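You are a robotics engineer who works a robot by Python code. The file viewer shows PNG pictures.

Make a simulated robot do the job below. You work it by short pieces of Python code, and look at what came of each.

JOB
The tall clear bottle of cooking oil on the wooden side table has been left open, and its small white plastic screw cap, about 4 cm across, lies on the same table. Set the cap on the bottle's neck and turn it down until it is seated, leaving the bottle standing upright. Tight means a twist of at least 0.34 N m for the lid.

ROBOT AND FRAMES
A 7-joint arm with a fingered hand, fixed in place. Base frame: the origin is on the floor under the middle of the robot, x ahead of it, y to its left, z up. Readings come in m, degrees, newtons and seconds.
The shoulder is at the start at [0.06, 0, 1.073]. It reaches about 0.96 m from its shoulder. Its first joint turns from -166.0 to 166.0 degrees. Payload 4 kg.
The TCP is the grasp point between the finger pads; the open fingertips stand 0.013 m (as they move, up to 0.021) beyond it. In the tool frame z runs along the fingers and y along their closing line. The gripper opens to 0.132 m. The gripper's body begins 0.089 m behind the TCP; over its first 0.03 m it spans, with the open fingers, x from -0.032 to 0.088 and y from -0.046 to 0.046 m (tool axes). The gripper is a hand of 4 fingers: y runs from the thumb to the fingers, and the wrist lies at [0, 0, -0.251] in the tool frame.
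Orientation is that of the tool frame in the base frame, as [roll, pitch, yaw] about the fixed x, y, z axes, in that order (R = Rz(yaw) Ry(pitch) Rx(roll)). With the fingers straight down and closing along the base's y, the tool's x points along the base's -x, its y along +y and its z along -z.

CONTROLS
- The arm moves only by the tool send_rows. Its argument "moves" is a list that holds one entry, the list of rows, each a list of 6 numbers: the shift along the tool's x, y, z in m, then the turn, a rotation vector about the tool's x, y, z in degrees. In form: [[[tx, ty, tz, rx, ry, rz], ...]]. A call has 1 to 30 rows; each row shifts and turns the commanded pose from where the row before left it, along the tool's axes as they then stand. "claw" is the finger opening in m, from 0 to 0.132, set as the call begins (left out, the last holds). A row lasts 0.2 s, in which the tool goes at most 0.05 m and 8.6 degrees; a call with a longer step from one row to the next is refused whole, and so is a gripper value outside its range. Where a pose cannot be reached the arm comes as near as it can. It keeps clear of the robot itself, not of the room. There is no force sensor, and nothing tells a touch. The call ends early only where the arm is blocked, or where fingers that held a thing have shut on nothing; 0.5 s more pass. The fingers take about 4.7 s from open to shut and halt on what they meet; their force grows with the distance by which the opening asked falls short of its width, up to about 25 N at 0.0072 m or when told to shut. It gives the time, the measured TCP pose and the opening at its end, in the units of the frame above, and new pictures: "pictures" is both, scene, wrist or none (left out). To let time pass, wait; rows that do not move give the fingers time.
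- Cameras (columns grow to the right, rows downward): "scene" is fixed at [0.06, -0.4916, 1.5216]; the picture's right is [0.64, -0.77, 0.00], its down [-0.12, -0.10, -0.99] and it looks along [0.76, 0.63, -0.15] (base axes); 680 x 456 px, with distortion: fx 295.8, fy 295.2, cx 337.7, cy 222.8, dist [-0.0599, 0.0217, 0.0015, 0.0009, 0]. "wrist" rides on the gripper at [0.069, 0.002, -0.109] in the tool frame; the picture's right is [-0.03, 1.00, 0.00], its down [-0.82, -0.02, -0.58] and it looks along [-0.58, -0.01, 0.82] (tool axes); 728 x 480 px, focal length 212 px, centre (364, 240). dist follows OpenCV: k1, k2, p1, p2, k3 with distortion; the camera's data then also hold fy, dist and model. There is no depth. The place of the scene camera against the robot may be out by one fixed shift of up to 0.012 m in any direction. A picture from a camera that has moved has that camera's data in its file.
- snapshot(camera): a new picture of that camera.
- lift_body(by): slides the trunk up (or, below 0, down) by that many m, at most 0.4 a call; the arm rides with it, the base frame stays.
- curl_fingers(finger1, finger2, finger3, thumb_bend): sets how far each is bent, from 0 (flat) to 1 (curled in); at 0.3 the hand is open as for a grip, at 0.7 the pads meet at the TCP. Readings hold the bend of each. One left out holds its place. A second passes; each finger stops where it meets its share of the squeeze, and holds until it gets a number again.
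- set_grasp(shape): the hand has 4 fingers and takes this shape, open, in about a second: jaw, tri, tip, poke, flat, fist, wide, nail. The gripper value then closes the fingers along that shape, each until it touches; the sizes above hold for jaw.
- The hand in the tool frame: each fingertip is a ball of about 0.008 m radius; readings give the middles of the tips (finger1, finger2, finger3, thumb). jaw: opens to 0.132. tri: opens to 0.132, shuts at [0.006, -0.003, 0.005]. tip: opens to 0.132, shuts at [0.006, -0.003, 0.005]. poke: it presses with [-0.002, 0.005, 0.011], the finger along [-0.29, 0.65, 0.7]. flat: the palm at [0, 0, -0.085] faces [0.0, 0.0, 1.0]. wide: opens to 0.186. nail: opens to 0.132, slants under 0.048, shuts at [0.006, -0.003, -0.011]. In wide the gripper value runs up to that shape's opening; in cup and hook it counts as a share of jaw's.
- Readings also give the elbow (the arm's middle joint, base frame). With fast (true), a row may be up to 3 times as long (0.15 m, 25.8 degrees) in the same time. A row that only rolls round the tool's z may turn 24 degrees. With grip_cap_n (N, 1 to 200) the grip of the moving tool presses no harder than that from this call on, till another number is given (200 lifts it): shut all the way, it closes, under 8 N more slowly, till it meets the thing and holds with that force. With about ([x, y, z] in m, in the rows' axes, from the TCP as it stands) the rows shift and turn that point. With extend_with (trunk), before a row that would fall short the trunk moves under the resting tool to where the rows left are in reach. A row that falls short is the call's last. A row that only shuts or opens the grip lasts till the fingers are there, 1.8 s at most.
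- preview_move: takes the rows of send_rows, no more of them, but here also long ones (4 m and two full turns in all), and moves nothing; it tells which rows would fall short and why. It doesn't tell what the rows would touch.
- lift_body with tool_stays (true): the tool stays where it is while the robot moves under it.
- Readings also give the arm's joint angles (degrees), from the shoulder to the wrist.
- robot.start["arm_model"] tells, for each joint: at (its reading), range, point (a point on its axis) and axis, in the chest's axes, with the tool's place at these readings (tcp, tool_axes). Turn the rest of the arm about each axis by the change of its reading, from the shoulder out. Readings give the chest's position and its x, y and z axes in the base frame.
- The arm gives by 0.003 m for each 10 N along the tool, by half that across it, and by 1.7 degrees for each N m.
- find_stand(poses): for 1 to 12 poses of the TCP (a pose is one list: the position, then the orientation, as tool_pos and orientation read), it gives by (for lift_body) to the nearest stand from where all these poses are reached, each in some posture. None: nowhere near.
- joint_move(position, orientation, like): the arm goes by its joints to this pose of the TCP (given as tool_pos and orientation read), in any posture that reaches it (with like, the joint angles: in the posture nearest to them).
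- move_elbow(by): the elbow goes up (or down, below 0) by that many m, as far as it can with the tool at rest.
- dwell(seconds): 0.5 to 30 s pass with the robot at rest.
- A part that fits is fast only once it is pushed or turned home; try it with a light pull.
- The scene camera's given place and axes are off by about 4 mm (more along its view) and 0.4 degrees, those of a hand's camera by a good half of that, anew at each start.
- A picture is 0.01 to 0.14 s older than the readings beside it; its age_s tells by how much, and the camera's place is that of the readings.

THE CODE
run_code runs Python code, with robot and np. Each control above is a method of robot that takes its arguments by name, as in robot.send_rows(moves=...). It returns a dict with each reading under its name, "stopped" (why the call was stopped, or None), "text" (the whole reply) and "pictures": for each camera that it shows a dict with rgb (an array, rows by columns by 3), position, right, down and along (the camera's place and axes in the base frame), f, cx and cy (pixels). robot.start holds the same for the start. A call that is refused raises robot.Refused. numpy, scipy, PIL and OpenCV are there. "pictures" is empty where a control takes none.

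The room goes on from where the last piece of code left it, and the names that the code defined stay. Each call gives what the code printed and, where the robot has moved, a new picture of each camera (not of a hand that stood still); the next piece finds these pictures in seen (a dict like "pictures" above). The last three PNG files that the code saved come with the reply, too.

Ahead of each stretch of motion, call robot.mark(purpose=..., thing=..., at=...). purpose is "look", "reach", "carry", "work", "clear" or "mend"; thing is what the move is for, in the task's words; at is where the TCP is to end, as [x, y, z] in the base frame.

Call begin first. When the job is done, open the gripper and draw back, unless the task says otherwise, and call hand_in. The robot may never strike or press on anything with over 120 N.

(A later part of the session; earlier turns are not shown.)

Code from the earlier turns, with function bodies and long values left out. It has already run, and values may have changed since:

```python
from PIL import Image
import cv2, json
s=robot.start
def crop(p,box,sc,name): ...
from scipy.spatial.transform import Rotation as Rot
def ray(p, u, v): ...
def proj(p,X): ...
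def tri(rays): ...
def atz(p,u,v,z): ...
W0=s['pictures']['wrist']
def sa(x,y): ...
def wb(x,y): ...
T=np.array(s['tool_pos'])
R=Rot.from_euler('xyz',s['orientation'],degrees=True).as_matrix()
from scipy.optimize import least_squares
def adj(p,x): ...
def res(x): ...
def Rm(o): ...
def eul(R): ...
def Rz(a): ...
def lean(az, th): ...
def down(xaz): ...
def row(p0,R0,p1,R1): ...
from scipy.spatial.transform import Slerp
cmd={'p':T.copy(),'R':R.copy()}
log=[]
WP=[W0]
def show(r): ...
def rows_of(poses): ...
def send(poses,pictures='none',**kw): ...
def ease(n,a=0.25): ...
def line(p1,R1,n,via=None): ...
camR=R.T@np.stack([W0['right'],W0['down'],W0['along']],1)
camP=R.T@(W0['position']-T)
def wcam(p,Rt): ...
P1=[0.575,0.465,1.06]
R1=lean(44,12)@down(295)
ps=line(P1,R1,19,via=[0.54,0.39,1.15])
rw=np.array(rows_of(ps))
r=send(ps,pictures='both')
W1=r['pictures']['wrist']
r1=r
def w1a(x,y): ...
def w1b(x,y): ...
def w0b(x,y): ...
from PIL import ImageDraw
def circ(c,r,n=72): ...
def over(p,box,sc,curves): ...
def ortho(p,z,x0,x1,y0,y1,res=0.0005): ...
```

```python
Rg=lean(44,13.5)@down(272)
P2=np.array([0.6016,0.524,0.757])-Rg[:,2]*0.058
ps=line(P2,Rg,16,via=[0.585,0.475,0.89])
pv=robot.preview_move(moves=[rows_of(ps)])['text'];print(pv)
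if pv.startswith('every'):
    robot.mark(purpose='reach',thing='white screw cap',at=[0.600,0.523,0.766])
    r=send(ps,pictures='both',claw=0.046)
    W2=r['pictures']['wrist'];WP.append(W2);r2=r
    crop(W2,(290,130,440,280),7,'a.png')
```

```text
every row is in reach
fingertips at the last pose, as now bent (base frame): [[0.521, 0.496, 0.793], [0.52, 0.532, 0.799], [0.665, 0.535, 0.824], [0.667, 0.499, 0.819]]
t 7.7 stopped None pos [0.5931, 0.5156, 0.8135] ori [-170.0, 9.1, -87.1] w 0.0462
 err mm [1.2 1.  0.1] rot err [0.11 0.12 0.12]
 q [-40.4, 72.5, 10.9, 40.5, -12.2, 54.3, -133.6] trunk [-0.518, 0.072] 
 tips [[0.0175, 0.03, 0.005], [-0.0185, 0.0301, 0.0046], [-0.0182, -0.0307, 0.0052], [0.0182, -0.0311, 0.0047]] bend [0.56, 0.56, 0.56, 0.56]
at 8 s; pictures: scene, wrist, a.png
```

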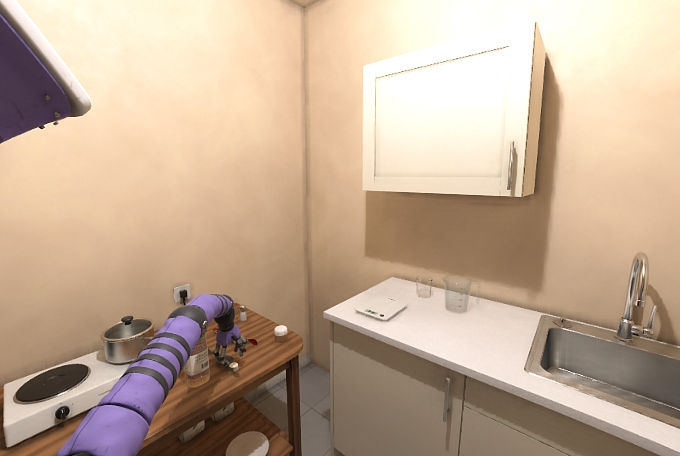

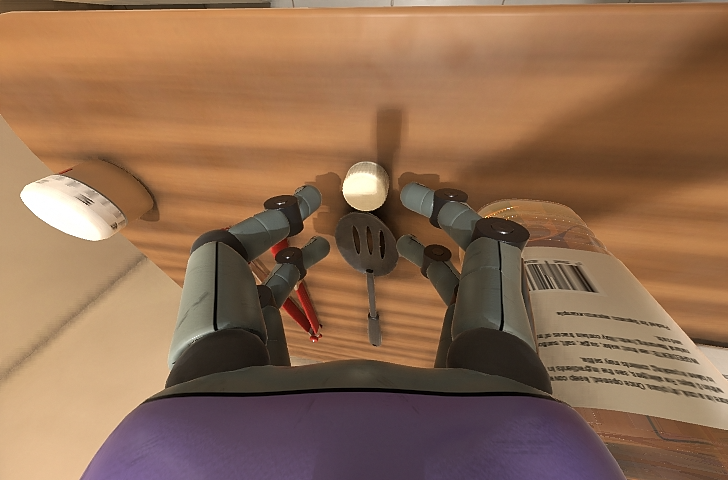

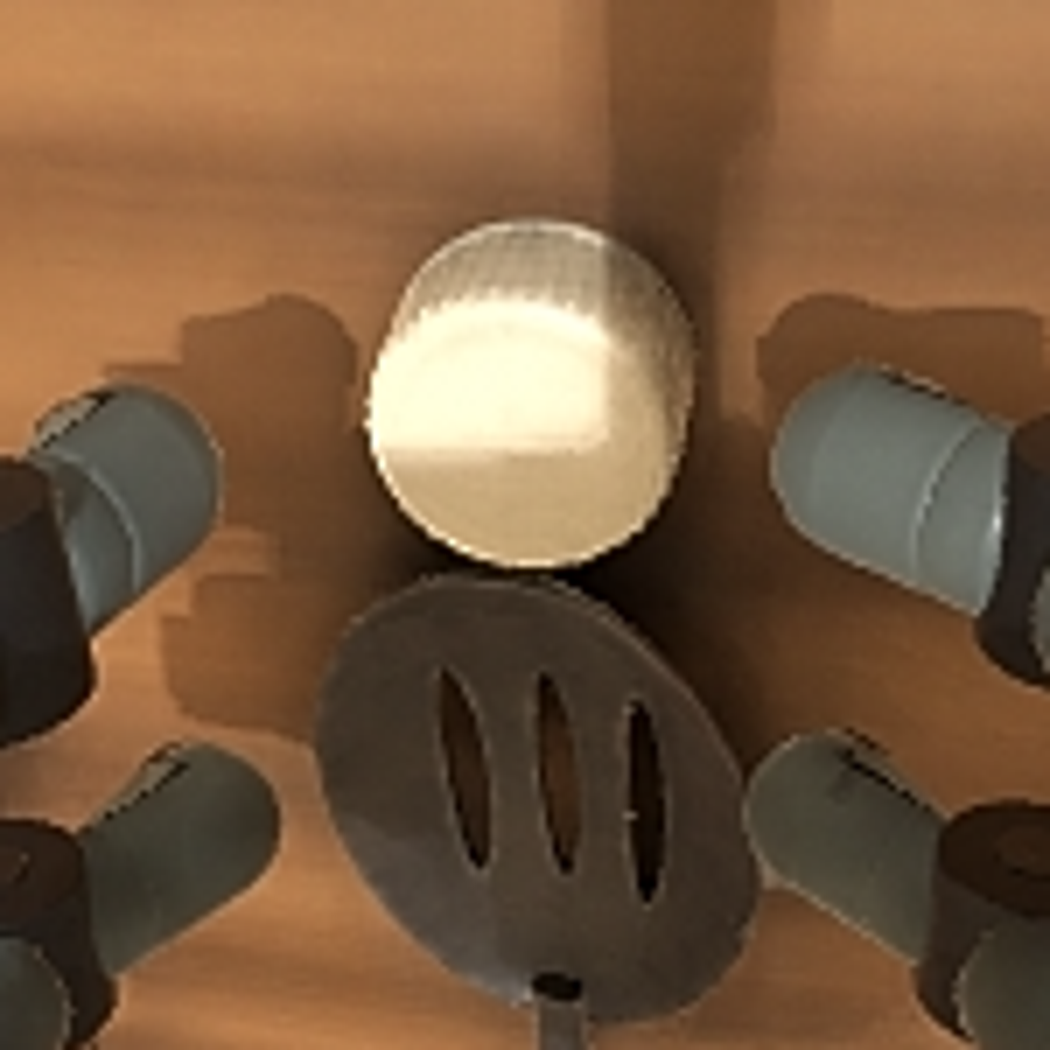

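```python
def avg(cam,n=5):
    L=[robot.snapshot(camera=cam)['pictures'][cam] for _ in range(n)]
    q=dict(L[-1]);q['rgb']=np.mean([l['rgb'].astype(float) for l in L],0).round().astype(np.uint8);return q
W2=avg('wrist')
def w2a(x,y):return ray(W2,290+x/7,130+y/7)
print('spoon neck',tri([w1a(232,860),wb(403,488),w2a(556,987)]),tri([w1a(232,860),w2a(556,987)]))
print('cap',tri([w1a(413,390),wb(186,508),w2a(524,440)]))
def tipsW(r):return np.array(r['tool_pos'])+np.array(r['fingertips'])@Rm(r['orientation']).T
def ball(p,c,rad=0.008):
    d=c-p['position'];d/=np.linalg.norm(d);a=np.cross(d,[1,0,0]);a/=np.linalg.norm(a);b=np.cross(d,a);t=np.linspace(0,2*np.pi,50)[:,None]
    return c+rad*(a*np.cos(t)+b*np.sin(t))
cv=[(circ([0.6016,0.524,0.758],0.0187),'red'),(circ([0.6016,0.524,0.741],0.0187),'blue')]
over(W2,(290,140,440,280),8,cv+[(ball(W2,c),'lime') for c in tipsW(r2)]).save('a.png')
crop(W2,(336,156,396,218),18,'b.png')
# table height by texture match
for reg in[(0.52,0.575,0.43,0.49),(0.63,0.8,0.43,0.52),(0.64,0.68,0.5,0.58)]:
  out=[]
  for z in np.arange(0.725,0.76,0.002):
    ims=[]
    for p in (W1,W2):
        xs=np.arange(reg[0],reg[1],.001);ys=np.arange(reg[2],reg[3],.001);X,Y=np.meshgrid(xs,ys)
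        uv=proj(p,np.stack([X.ravel(),Y.ravel(),np.full(X.size,z)],1))-.5
        g=cv2.remap(p['rgb'].mean(2).astype(np.float32),uv[:,0].reshape(X.shape).astype(np.float32),uv[:,1].reshape(X.shape).astype(np.float32),cv2.INTER_LINEAR)
        g=cv2.GaussianBlur(g,(0,0),1.5)-cv2.GaussianBlur(g,(0,0),6);ims.append(g.ravel())
    out.append((round(np.corrcoef(*ims)[0,1],3),round(z,3)))
  print(sorted(out)[::-1][:4])
```

```text
spoon neck (array([0.5967282 , 0.63365309, 0.75527345]), [0.0006, 0.0015, 0.0014]) (array([0.59725485, 0.63131145, 0.75825934]), [0.0002, 0.0002])
cap (array([0.60168337, 0.52384563, 0.76043327]), [0.0003, 0.0009, 0.0012])
[(np.float64(0.975), np.float64(0.749)), (np.float64(0.974), np.float64(0.751)), (np.float64(0.974), np.float64(0.747)), (np.float64(0.973), np.float64(0.753))]
[(np.float64(0.959), np.float64(0.741)), (np.float64(0.954), np.float64(0.743)), (np.float64(0.952), np.float64(0.739)), (np.float64(0.943), np.float64(0.745))]
[(np.float64(0.473), np.float64(0.725)), (np.float64(0.472), np.float64(0.727)), (np.float64(0.462), np.float64(0.729)), (np.float64(0.442), np.float64(0.731))]
at 8 s; pictures: a.png, b.png
```

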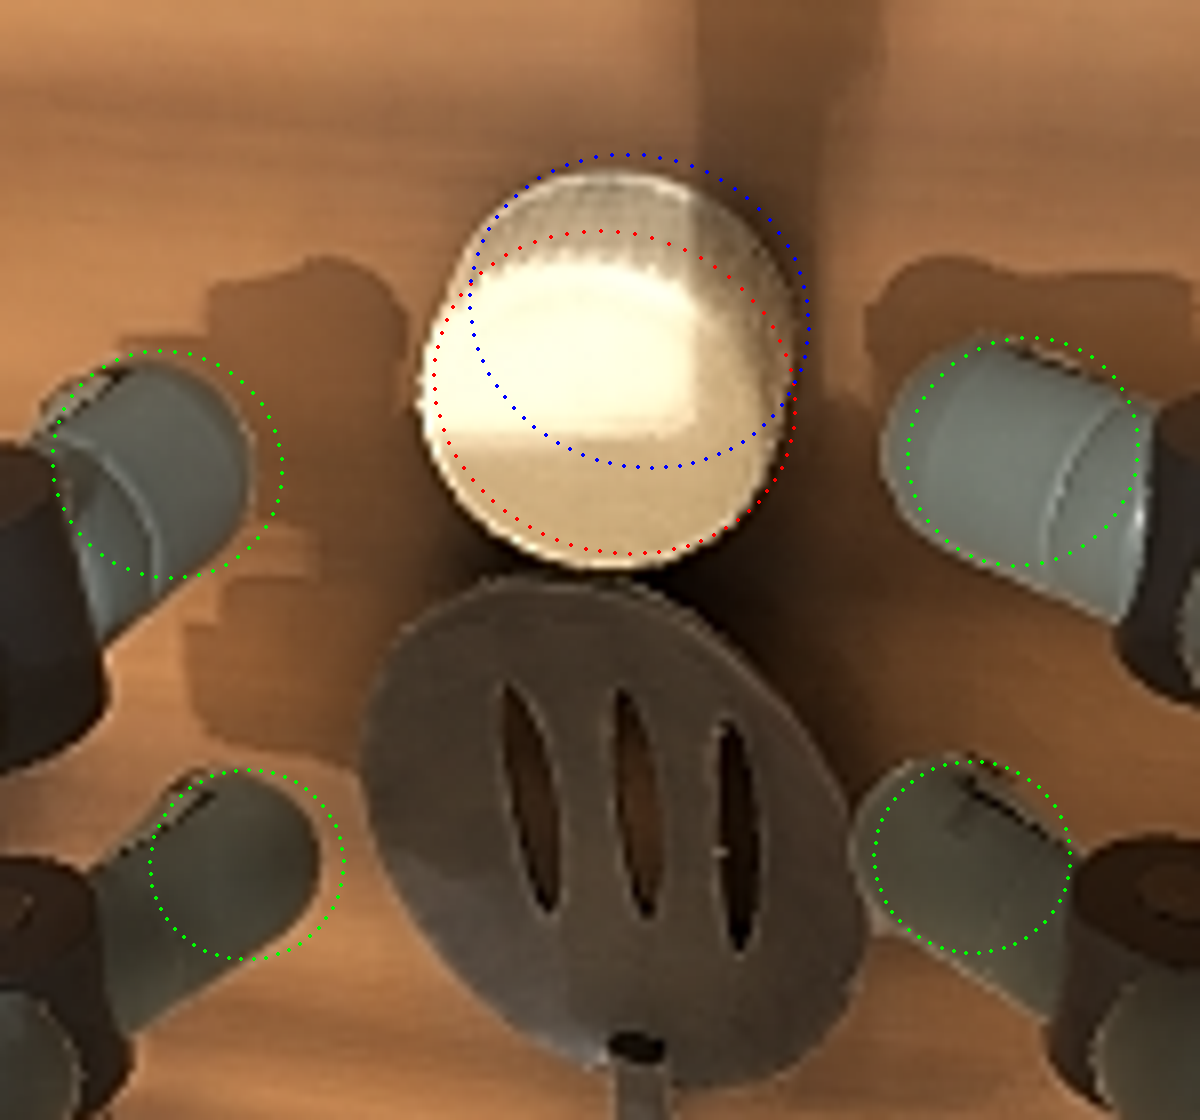

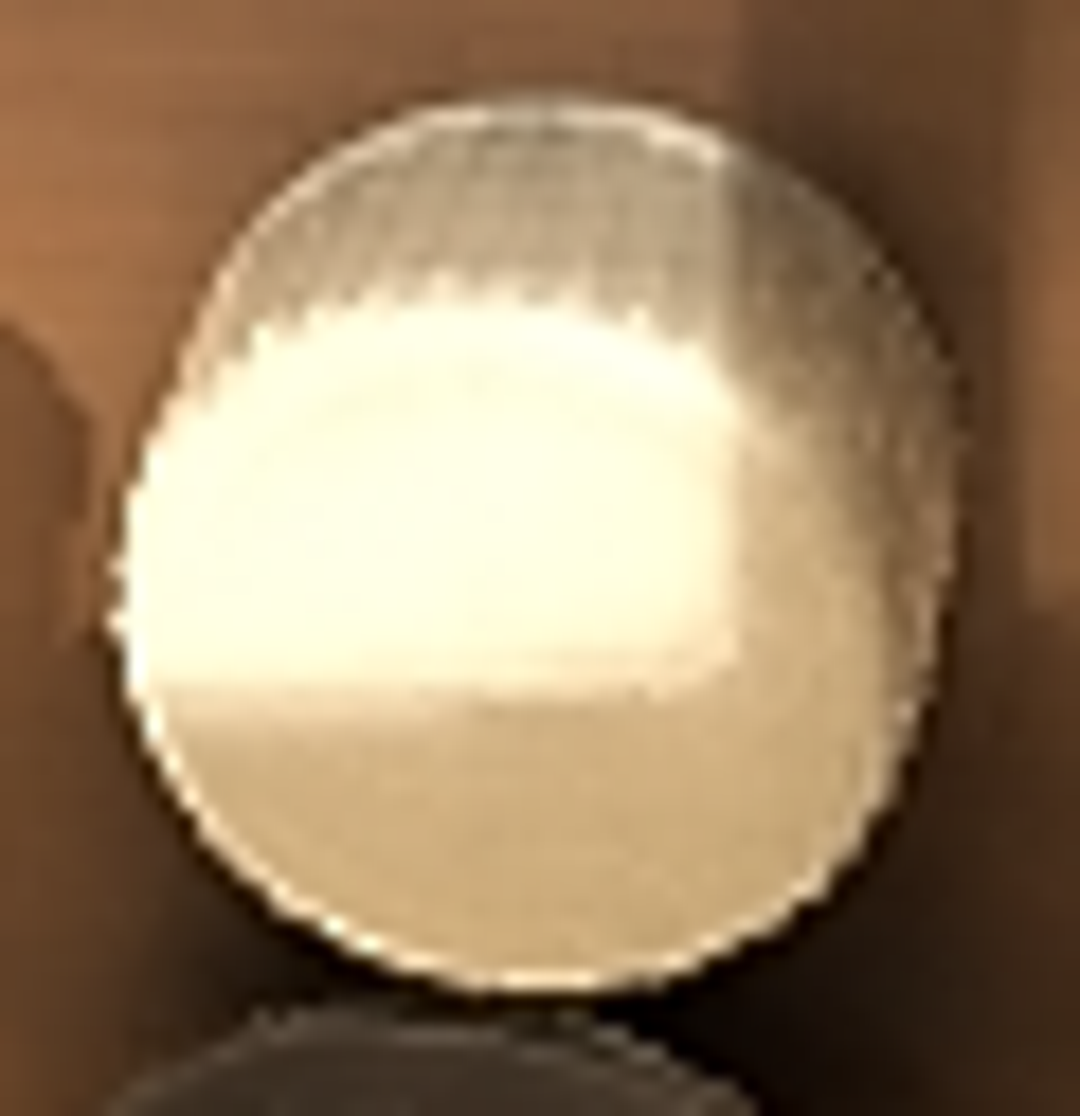

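```python
from scipy.ndimage import map_coordinates
def edge(p,pt,n,w=1.5):
    n=np.array(n,float);n/=np.linalg.norm(n);t=np.arange(-w-.6,w+.61,.1);Q=np.array(pt)+t[:,None]*n-.5
    c=np.stack([map_coordinates(p['rgb'][...,k].astype(float),[Q[:,1],Q[:,0]],order=1) for k in range(3)],1)
    g=np.linalg.norm(c[12:]-c[:-12],axis=1);tt=t[6:-6];ww=np.maximum(g-.7*g.max(),0)
    return np.array(pt)+n*(ww@tt)/ww.sum()
def edges(p,pts,c,w=1.2):return np.array([edge(p,q,np.array(q)-c,w) for q in pts])
fo=[[(930,355),(893,395),(881,445),(893,495),(925,540)],[(900,768),(866,797),(852,842),(864,888)],[(270,785),(305,815),(320,860),(308,905)],[(200,378),(236,415),(251,465),(240,515)]]
fc=[(995,448),(950,850),(225,865),(140,470)]
FO=[edges(W2,np.array(a)/8+[290,140],np.array(c)/8+[290,140]) for a,c in zip(fo,fc)]
def ell(c,a,b,n=28):
    t=np.linspace(0,2*np.pi,n,endpoint=False);return np.array(c)+np.stack([a*np.cos(t),b*np.sin(t)],1)
sil2=edges(W2,ell([366,186.4],23,24.6),[366,186.4],2.5)
sil1=edges(W1,ell([371.8,147.5],10.4,11.6),[371.8,147.5],1.0)
sil0=edges(W0,ell([466.4,181.1],8.9,8.1),[466.4,181.1],.8)
def toolpose(p):
    M=np.stack([p['right'],p['down'],p['along']],1);Rt=Rot.from_matrix(M@np.linalg.inv(camR)).as_matrix();return p['position']-Rt@camP,Rt
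def cal(p,x):
    _,Rt=toolpose(p);return adj(p,np.r_[Rt@x[:3],Rt@x[3:6]])
from scipy.spatial import ConvexHull
def capmodel(c,r,h,b=0.002,Rc=np.eye(3)):  # c = top centre
    L=[circ([0,0,-h],r),circ([0,0,-b],r),circ([0,0,-.3*b],r-.3*b),circ([0,0,0],r-b)]
    return np.vstack(L)@Rc.T+c
def hulld(uv,pts):
    e=ConvexHull(uv).equations;return (pts@e[:,:2].T+e[:,2]).max(1)
tp2=np.array(r2['tool_pos'])+np.array([[.018,.0307,.005],[-.018,.0307,.005],[-.018,-.031,.005],[.018,-.031,.005]])@Rm(r2['orientation']).T
feat={'ring':[(W1,380+566/13,270+325/13),(W0,570+457/14,115+447/14)],
'mouth':[(W1,380+572/13,270+508/13),(W0,570+670/14,115+500/14)],
'spoon':[(W1,353.2,196),(W0,430+403/5,80+488/5),(W2,290+556/7,130+987/7)],
'pan':[(W1,380+857/13,270+155/13),(W0,430+877/5,86)]}
def res(x):
    k=x[:6];out=[k[:3]/.0018,k[3:]/np.radians(.2)]
    q2=cal(W2,k)
    for c,o_ in zip(tp2,FO):out.append(hulld(proj(q2,ball(q2,c,x[11])),o_)/.6)
    for p,sl in((W0,sil0),(W1,sil1),(W2,sil2)):out.append(hulld(proj(cal(p,k),capmodel(x[6:9],x[9],x[10])),sl)/.8)
    for L in feat.values():
        X,_=tri([ray(cal(p,k),u,v) for p,u,v in L])
        for p,u,v in L:out.append((proj(cal(p,k),X)[0]-[u,v])/.5)
    return np.concatenate(out)
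o=least_squares(res,np.r_[np.zeros(6),.6016,.524,.76,.0187,.017,.008],x_scale=.001,loss='soft_l1')
print(o.x.round(4),np.sqrt(np.diag(np.linalg.inv(o.jac.T@o.jac))).round(4),o.fun.std())
K=o.x[:6].copy();capfit=o.x[6:11].copy()
for n,L in feat.items():print(n,tri([ray(cal(p,K),u,v) for p,u,v in L]))
ims=[]
for p,b,sc,sl in((W0,(451,166,481,196),16,sil0),(W1,(357,132,387,162),16,sil1),(W2,(336,156,396,216),8,sil2)):
    im=over(cal(p,K),b,sc,[(capmodel(capfit[:3],*capfit[3:]),'red')]);d=ImageDraw.Draw(im)
    for u,v in(sl-b[:2])*sc:d.ellipse([u-3,v-3,u+3,v+3],fill='blue')
    ims.append(np.array(im))
Image.fromarray(np.hstack(ims)).save('a.png')
ortho(cal(W2,K),0.755,0.53,0.67,0.47,0.62,0.0002).save('b.png')
```

```text
[-5.000e-04  2.800e-03  1.000e-03  3.500e-03  2.000e-04  1.100e-03
  6.004e-01  5.221e-01  7.656e-01  1.800e-02  1.810e-02  8.400e-03] [0.0006 0.0003 0.0009 0.0012 0.0014 0.0026 0.0003 0.0008 0.0015 0.0003
 0.0012 0.0002] 0.5348797844059616
ring (array([0.47045463, 0.56094662, 1.00255617]), [0.0002, 0.0002])
mouth (array([0.4705725 , 0.56067337, 1.02170842]), [0.0005, 0.0005])
spoon (array([0.59555714, 0.63211837, 0.75614262]), [0.0005, 0.0008, 0.0005])
pan (array([0.40936478, 0.59223972, 0.93044809]), [0.0001, 0.0001])
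at 8 s; pictures: a.png, b.png
```

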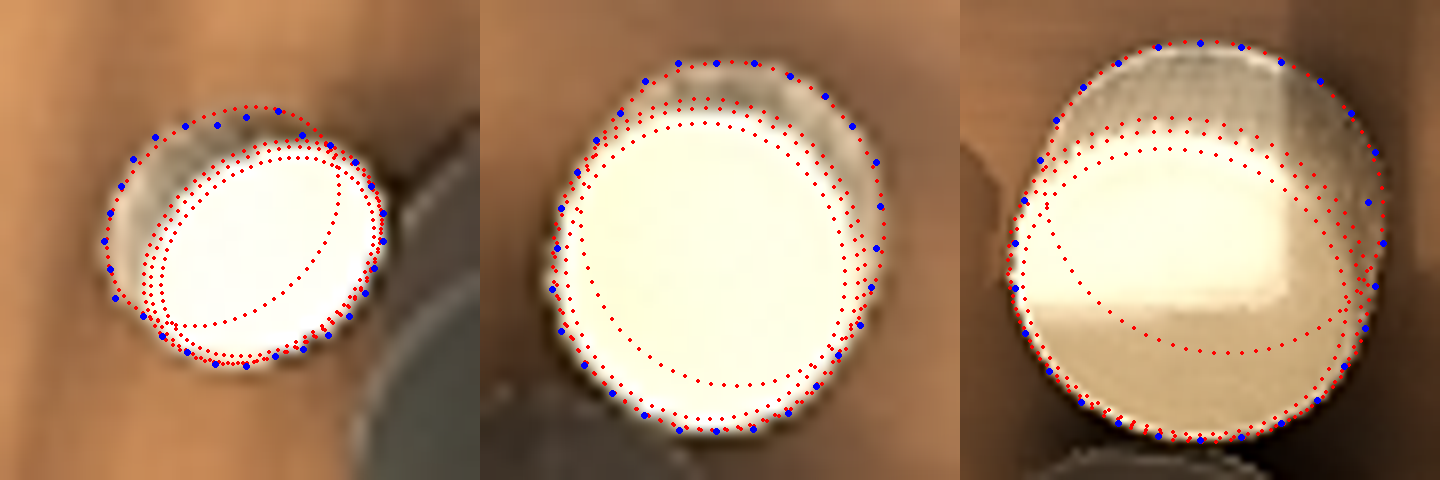

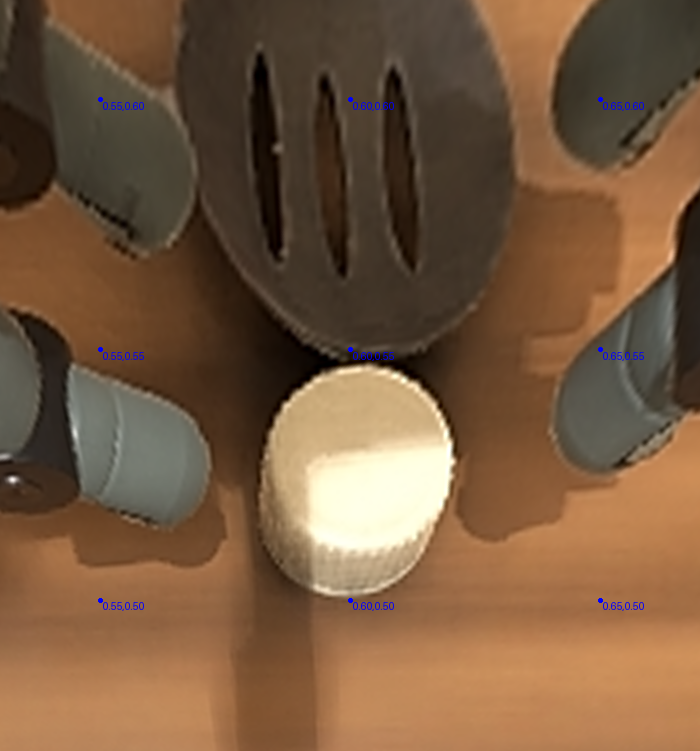

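```python
cmd['p']=cmd['p']+[0.0008,0.0009,-0.0001]
cmd['R']=Rot.from_rotvec([.05,.11,0],degrees=True).as_matrix()@cmd['R']
Rg=lean(44,12.7)@down(272)
P3=np.array([0.6004,0.5221,0.7632])-Rg[:,2]*0.005
ps=line(P3,Rg,7,via=P3+[-0.002,-0.002,0.028])
pv=robot.preview_move(moves=[rows_of(ps+[([0.565,0.480,0.7635],down(301))])])['text'];print(pv)
if pv.startswith('every'):
    robot.mark(purpose='reach',thing='white screw cap',at=P3.round(4).tolist())
    r=send(ps,pictures='both',claw=0.030)
    W3=r['pictures']['wrist'];r3=r
    q=cal(W3,K);print(tipsW(r))
    over(q,(290,150,440,290),8,[(capmodel(capfit[:3],*capfit[3:])[:144],'red')]+[(ball(q,c),'lime') for c in tipsW(r)]).save('a.png')
```

```text
every row is in reach
fingertips at the last pose, as now bent (base frame): [[0.548, 0.448, 0.759], [0.529, 0.479, 0.759], [0.582, 0.511, 0.759], [0.601, 0.48, 0.759]]
t 9.4 stopped None pos [0.6003, 0.5213, 0.7715] ori [-170.4, 8.7, -87.1] w 0.0292
 err mm [ 0.7 -0.   3.4] rot err [ 0.24 -0.08  0.18]
 q [-41.2, 81.3, 11.2, 29.0, -12.3, 57.3, -134.9] trunk [-0.518, 0.072] 
 tips [[0.0174, 0.0215, 0.0051], [-0.0177, 0.0223, 0.0058], [-0.0178, -0.023, 0.005], [0.0174, -0.0229, 0.006]] bend [0.61, 0.61, 0.61, 0.61]
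[[0.58078193 0.50439406 0.76035307]
 [0.57834905 0.53913618 0.76484819]
 [0.62288308 0.5402275  0.77311073]
 [0.62470386 0.50563199 0.76679522]]
at 9 s; pictures: scene, wrist, a.png
```

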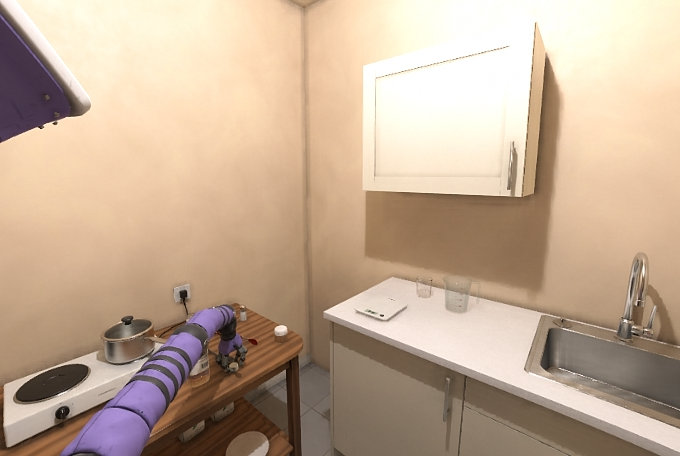

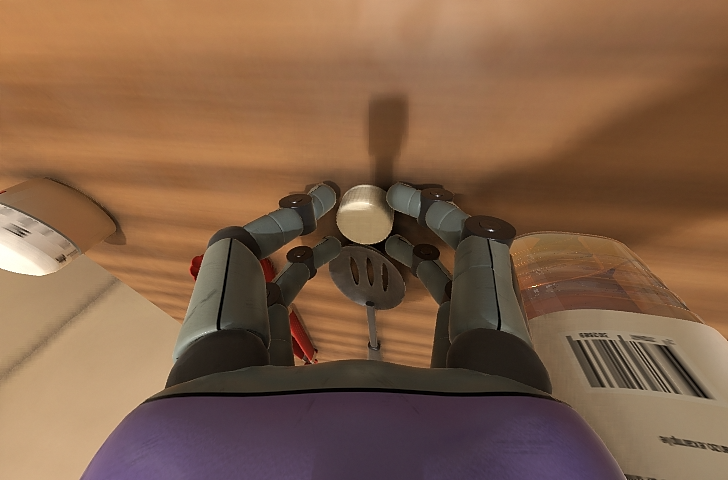

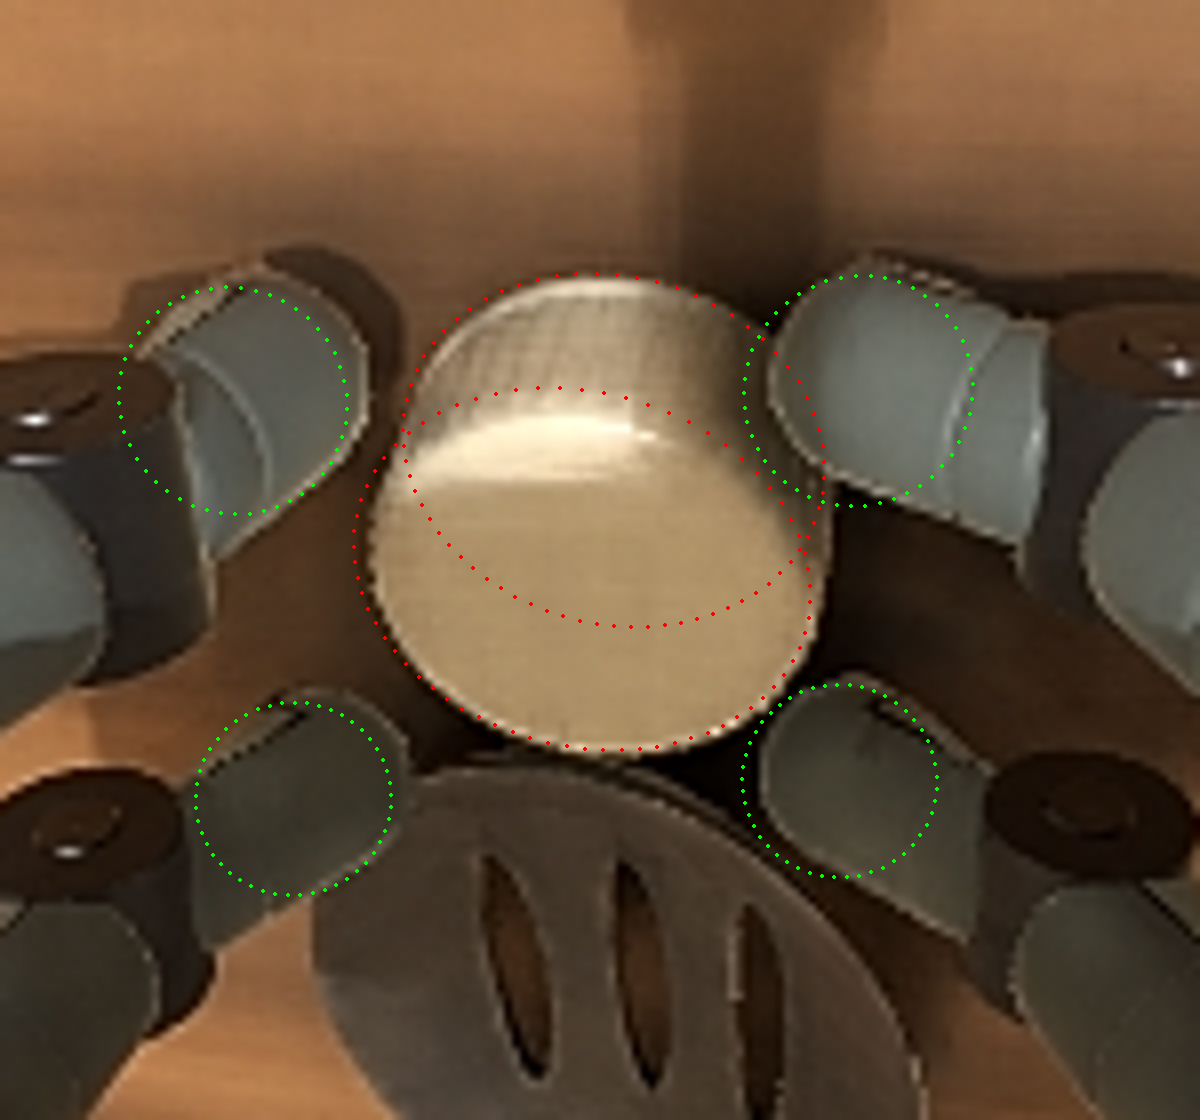

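```python
r=robot.snapshot(camera='wrist');print(r['text'])
for W,rr in((W0,s),(W1,r1),(WP[2],r2),(W2,r2),(W3,r3),(r['pictures']['wrist'],r3)):
    Rt=Rm(rr['orientation']);M=np.stack([W['right'],W['down'],W['along']],1)
    print(W['position'],(Rt.T@(W['position']-rr['tool_pos'])).round(4),Rot.from_matrix(Rt.T@M@np.linalg.inv(camR)).as_rotvec(degrees=True).round(2),W['age_s'])
W3b=avg('wrist');q=cal(W3b,K)
over(q,(290,150,440,290),8,[(capmodel(capfit[:3],*capfit[3:])[:144],'red')]+[(ball(q,c),'lime') for c in tipsW(r3)]).save('a.png')
```

```text
taken
[0.4052 0.2657 1.2846] [ 0.0681  0.0039 -0.1089] [0. 0. 0.] 0.045
[0.5881 0.3881 1.1618] [ 0.0687  0.0008 -0.1096] [ 0.11 -0.03 -0.02] 0.034
[0.5781 0.4308 0.9081] [ 0.0679  0.0005 -0.1084] [ 0.    0.04 -0.01] 0.031
[0.5781 0.4308 0.9081] [ 0.0679  0.0005 -0.1084] [ 0.    0.04 -0.01] 0.031
[0.5851 0.4366 0.8653] [ 0.0687  0.0016 -0.1072] [-0.02 -0.01  0.07] 0.016
[0.5851 0.4366 0.8653] [ 0.0687  0.0016 -0.1072] [-0.02 -0.01  0.07] 0.016
at 9 s; pictures: a.png
```

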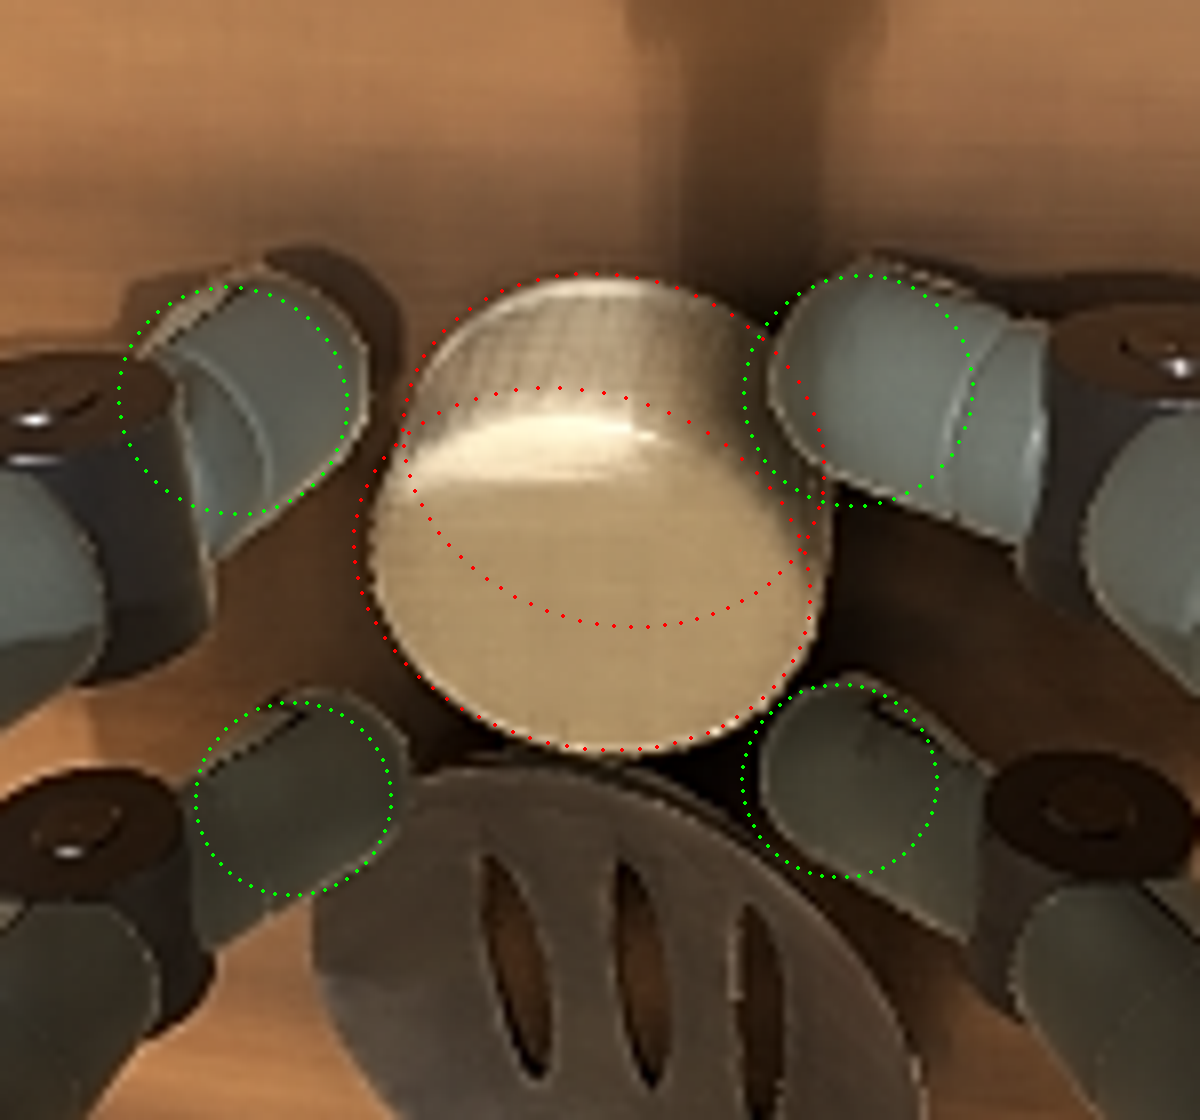

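```python
camP=np.array([0.0687,0.0018,-0.1088])
off=np.array([0.0008,0.0009,-0.0001])
cm=[T+off,np.array(P1)+off,P2+off,P3]
am=s['arm_model']
def fk(q,chest):
    Rr=np.eye(3);t=np.zeros(3)
    for a0,a,pt,ax in zip(am['at'],q,am['point'],am['axis']):
        Rj=Rot.from_rotvec(np.array(ax)/np.linalg.norm(ax)*np.radians(a-a0)).as_matrix();pt=np.array(pt)
        t=t+Rr@(pt-Rj@pt);Rr=Rr@Rj
    return Rr@am['tcp']+t+chest,Rr@np.array(am['tool_axes']).T
for W,rr,c in zip((W0,W1,W2,W3),(s,r1,r2,r3),cm):
    print('cam',((toolpose(W)[0]-c)*1e3).round(1),'read',((rr['tool_pos']-c)*1e3).round(1),'fk',((fk(rr['joint angles'],[0,0,1.073])[0]-c)*1e3).round(1),rr['chest position'])
fo3=[[(800,305),(775,345),(770,390),(790,440)],[(785,705),(763,745),(763,790),(785,830)],[(370,705),(402,742),(411,785),(395,830)],[(320,290),(358,335),(370,385),(355,435)]]
fc3=[(880,380),(855,775),(310,785),(255,385)]
FO3=[edges(W3b,np.array(a)/8+[290,150],np.array(c)/8+[290,150],.6) for a,c in zip(fo3,fc3)]
s3=[(600,275),(520,288),(460,325),(420,385),(392,455),(372,540),(385,630),(440,700),(520,742),(610,757),(700,742),(770,700),(815,630),(830,560),(680,288),(740,315)]
sil3=edges(W3b,np.array(s3)/8+[290,150],[365,214],.8)
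def tipsC(W,y):
    p,Rt=toolpose(W);return p+np.array([[.018,y,.005],[-.018,y,.005],[-.018,-y,.005],[.018,-y,.005]])@Rt.T
def res(x):
    k=x[:6];out=[k[:3]/.0018,k[3:]/np.radians(.2)]
    for W,F,y in((W2,FO,.0308),(W3b,FO3,.0226)):
        q2=cal(W,k)
        for c,o_ in zip(tipsC(W,y),F):out.append(hulld(proj(q2,ball(q2,c,x[11])),o_)/.8)
    for p,sl in((W0,sil0),(W1,sil1),(W2,sil2),(W3b,sil3)):out.append(hulld(proj(cal(p,k),capmodel(x[6:9],x[9],x[10])),sl)/.8)
    for L in feat.values():
        X,_=tri([ray(cal(p,k),u,v) for p,u,v in L])
        for p,u,v in L:out.append((proj(cal(p,k),X)[0]-[u,v])/.5)
    return np.concatenate(out)
o=least_squares(res,np.r_[np.zeros(6),.6016,.524,.76,.0187,.017,.008],x_scale=.001,loss='soft_l1')
np.set_printoptions(suppress=True,precision=4)
print(o.x.round(4),np.sqrt(np.diag(np.linalg.inv(o.jac.T@o.jac))).round(4),o.fun.std())
K=o.x[:6].copy();capfit=o.x[6:11].copy()
for n,L in feat.items():print(n,tri([ray(cal(p,K),u,v) for p,u,v in L]))
print(tipsC(W3b,.0226))
q=cal(W3b,K)
over(q,(290,150,440,290),8,[(capmodel(capfit[:3],*capfit[3:])[:144],'red')]+[(ball(q,c),'lime') for c in tipsC(W3b,.0226)]).save('a.png')
```

```text
cam [-0.2  1.2  0.2] read [-0.8 -0.9  0.1] fk [-0.5 -0.9  0.8] [-0.0, 0.0003, 1.0729]
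cam [0.7 0.8 0.7] read [-0.2  0.4 -0.4] fk [ 0.3 -1.   1.9] [-0.0001, 0.0003, 1.0729]
cam [1.8 0.9 0.1] read [0.4 0.1 0.2] fk [ 0.2 -0.8  0.2] [0.0002, 0.0004, 1.0734]
cam [1.2 0.3 1.9] read [ 0.7 -0.   3.4] fk [ 0.8 -0.7  2.8] [-0.0011, 0.0005, 1.0726]
[-0.0005  0.0013 -0.      0.0006  0.0006  0.0022  0.6009  0.522   0.7664
  0.0181  0.0176  0.0081] [0.0005 0.0002 0.0007 0.001  0.0014 0.0027 0.0002 0.0007 0.001  0.0002
 0.0009 0.0001] 0.511691177185292
ring (array([0.471 , 0.5618, 1.0032]), [0.0, 0.0])
mouth (array([0.4712, 0.5615, 1.0224]), [0.0003, 0.0003])
spoon (array([0.5963, 0.6324, 0.757 ]), [0.0004, 0.0008, 0.0007])
pan (array([0.4096, 0.5931, 0.9311]), [0.0001, 0.0001])
[[0.5802 0.5041 0.7586]
 [0.5784 0.5396 0.7641]
 [0.623  0.5407 0.7715]
 [0.6247 0.5051 0.7661]]
at 9 s; pictures: a.png
```

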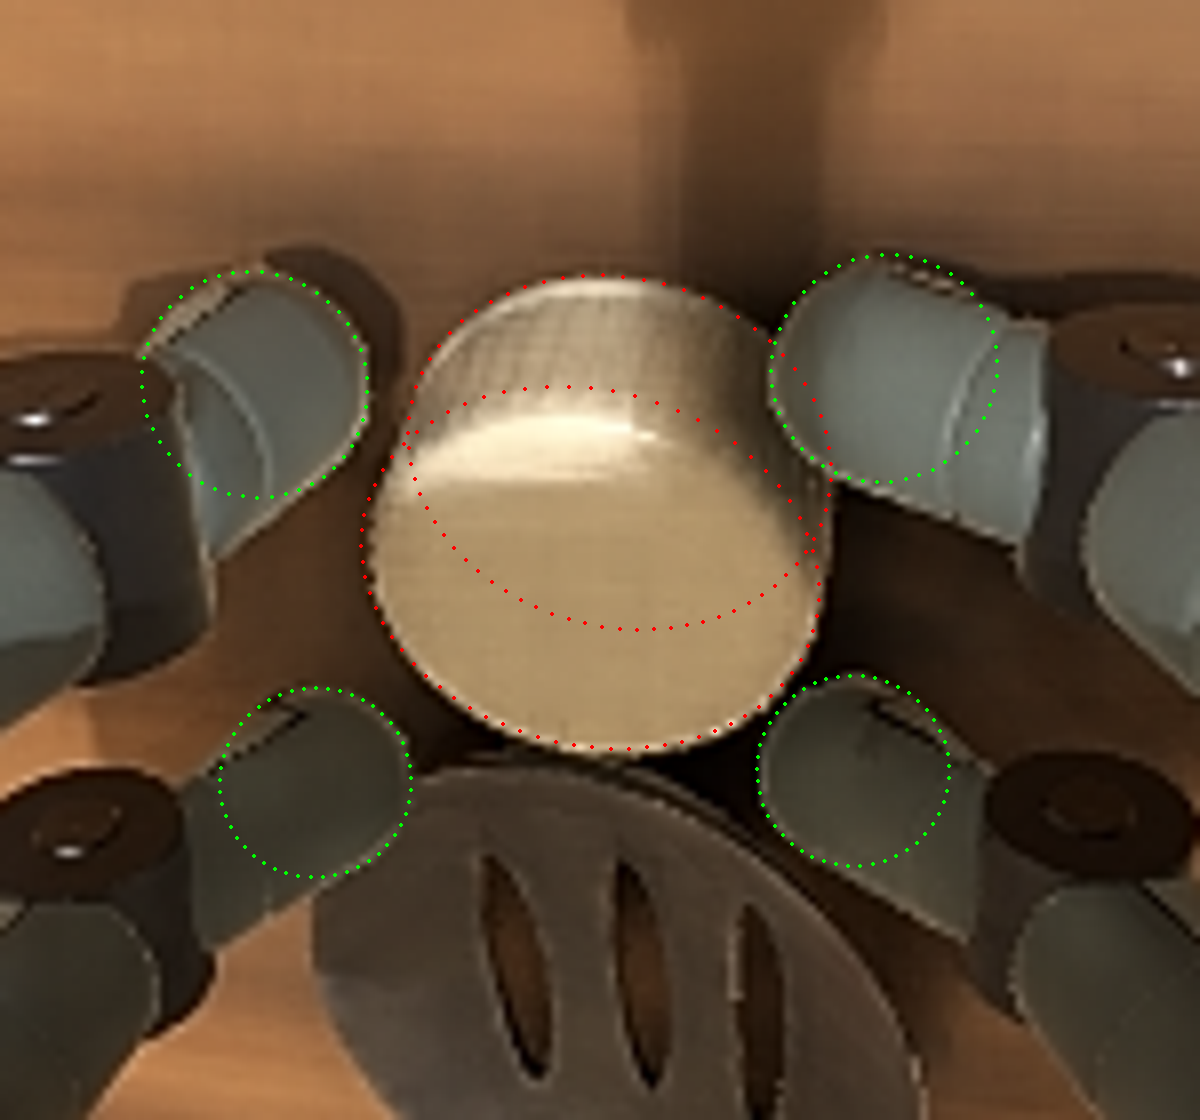

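```python
ps=[]
c0=np.array([0.6004,0.5221]);c1=np.array([0.5645,0.4795])
for u in ease(11):
    th=12.7*(1-u);Ru=lean(44,th)@down(272+29*u)
    c=np.r_[c0+(c1-c0)*u,0.7602+0.028*np.sin(np.radians(th))]
    ps.append((c-0.005*Ru[:,2],Ru))
pv=robot.preview_move(moves=[rows_of(ps)])['text'];print(pv)
if pv.startswith('every'):
    robot.mark(purpose='carry',thing='white screw cap',at=ps[-1][0].round(4).tolist())
    r=send(ps,pictures='both',claw=0.026)
    W4=r['pictures']['wrist'];r4=r
    q=cal(W4,K);tp,Rt=toolpose(W4);print(tp)
    over(q,(290,150,440,290),8,[(capmodel(np.r_[tp[:2],.7672],*capfit[3:])[:144],'red')]).save('a.png')
```

```text
every row is in reach
fingertips at the last pose, as now bent (base frame): [[0.555, 0.452, 0.761], [0.535, 0.482, 0.761], [0.575, 0.506, 0.761], [0.593, 0.475, 0.76]]
t 11.9 stopped None pos [0.5646, 0.4795, 0.7655] ori [179.8, 0.1, -58.8] w 0.0262
 err mm [0.1 0.  0.3] rot err [-0.02  0.22  0.2 ]
 q [-40.3, 82.2, 14.9, 27.0, -15.6, 71.8, -163.8] trunk [-0.518, 0.072] 
 tips [[0.0175, 0.021, 0.0046], [-0.0179, 0.0207, 0.0042], [-0.0176, -0.0209, 0.0049], [0.0181, -0.0214, 0.0049]] bend [0.62, 0.62, 0.62, 0.62]
[0.5634 0.4808 0.7653]
at 12 s; pictures: scene, wrist, a.png
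```

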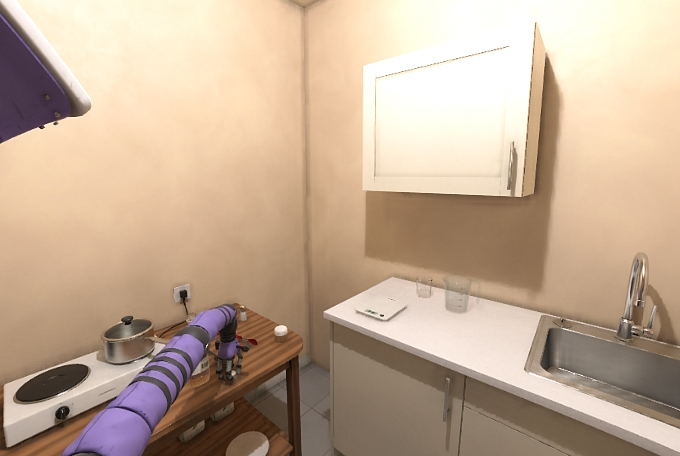

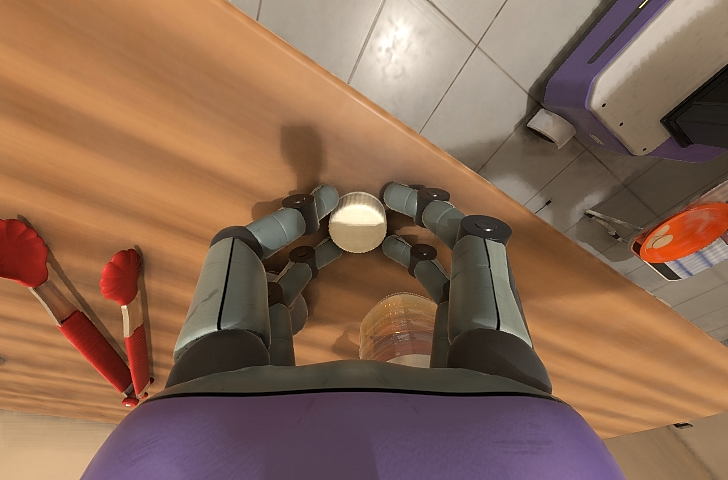

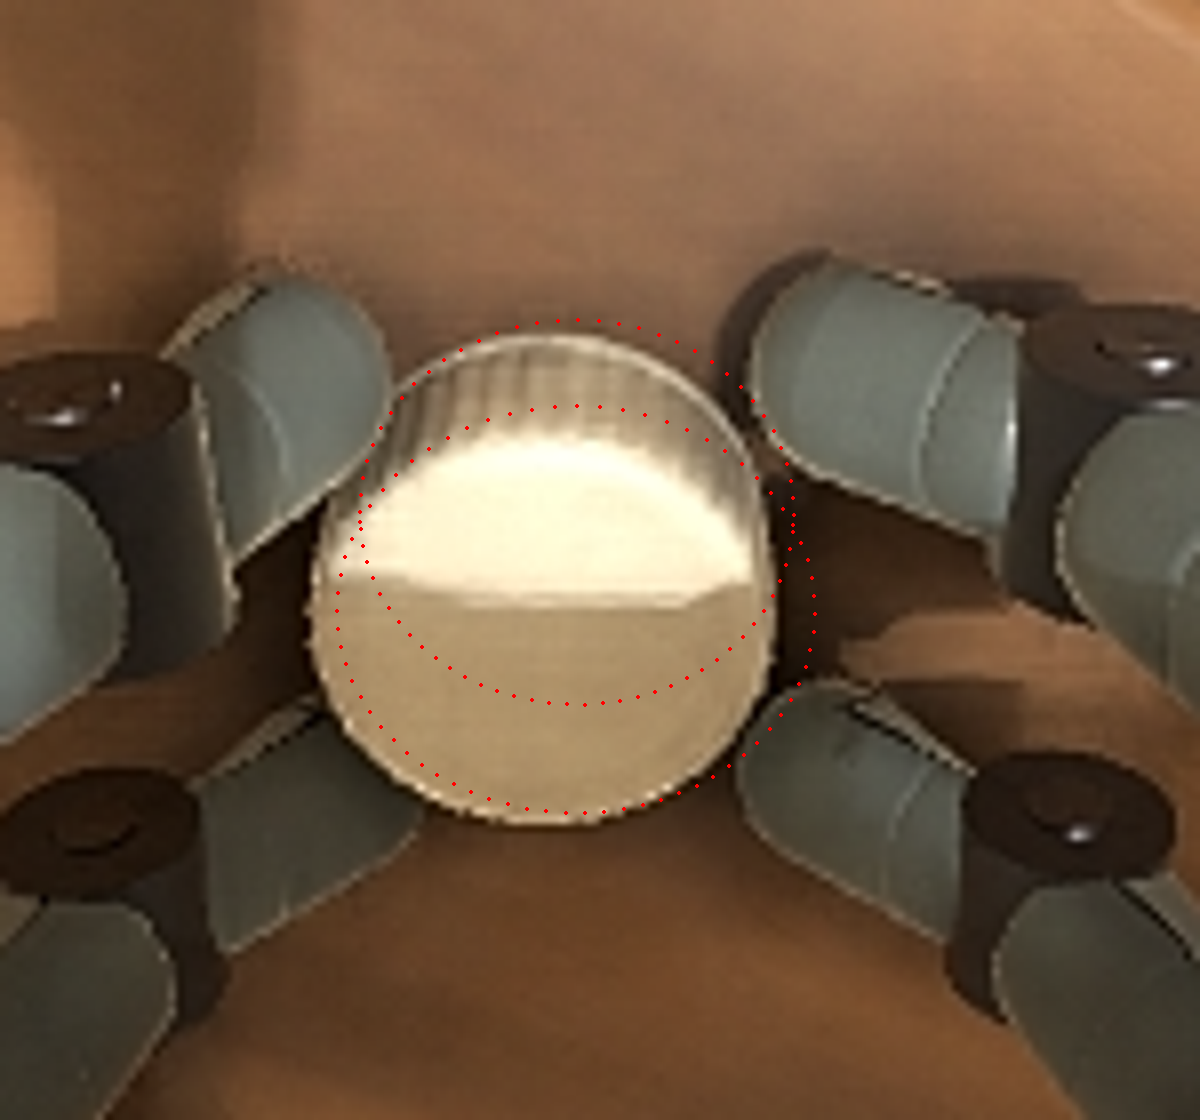

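```python
robot.mark(purpose='reach',thing='white screw cap',at=cmd['p'].round(4).tolist())
r=send([(cmd['p'],cmd['R'])],pictures='wrist',claw=0.0,grip_cap_n=12)
print(r['text'])
W5=r['pictures']['wrist'];r5=r
def toolcam(W):
    q=adj(dict(W,**wcam(np.zeros(3),np.eye(3))),K);return q
flip=np.diag([-1.,1,-1])
def capview(W,name,c=[0,0,-.002]):
    over(toolcam(W),(290,150,440,290),8,[(capmodel(np.array(c),*capfit[3:],Rc=flip)[:144],'red')]).save(name)
capview(W5,'a.png')
```

```text
t 13.2 stopped None pos [0.5645, 0.4795, 0.7655] ori [179.8, 0.1, -58.8] w 0.0152
 err mm [0.  0.  0.3] rot err [-0.02  0.22  0.2 ]
 q [-40.3, 82.3, 14.9, 27.0, -15.6, 71.8, -163.7] trunk [-0.518, 0.072] 
 tips [[0.0183, 0.0128, 0.0041], [-0.0178, 0.0121, 0.0035], [-0.0181, -0.0152, 0.0041], [0.0183, -0.0108, 0.0024]] bend [0.68, 0.68, 0.66, 0.66]
clock: 13.2
tool_pos: [0.5645, 0.4795, 0.7655]
orientation: [179.8, 0.1, -58.8]
grip_width: 0.0152
shape: jaw
bend: [0.68, 0.68, 0.66, 0.66]
fingertips: [[0.0183, 0.0128, 0.0041], [-0.0178, 0.0121, 0.0035], [-0.0181, -0.0152, 0.0041], [0.0183, -0.0108, 0.0024]]
joint angles: [-40.3, 82.3, 14.9, 27.0, -15.6, 71.8, -163.7]
elbow: [0.3381, 0.2485, 1.0886]
joints allow a turn about the tool's z of: [350.0, -10.0]
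trunk travel left (down, up): [-0.518, 0.072]
chest position: [-0.0007, 0.0008, 1.0725]
chest axes: [[1.0, 0.0, -0.0002], [0.0, 1.0, -0.0001], [0.0002, 0.0001, 1.0]]
at 13 s; pictures: scene, wrist, a.png
```

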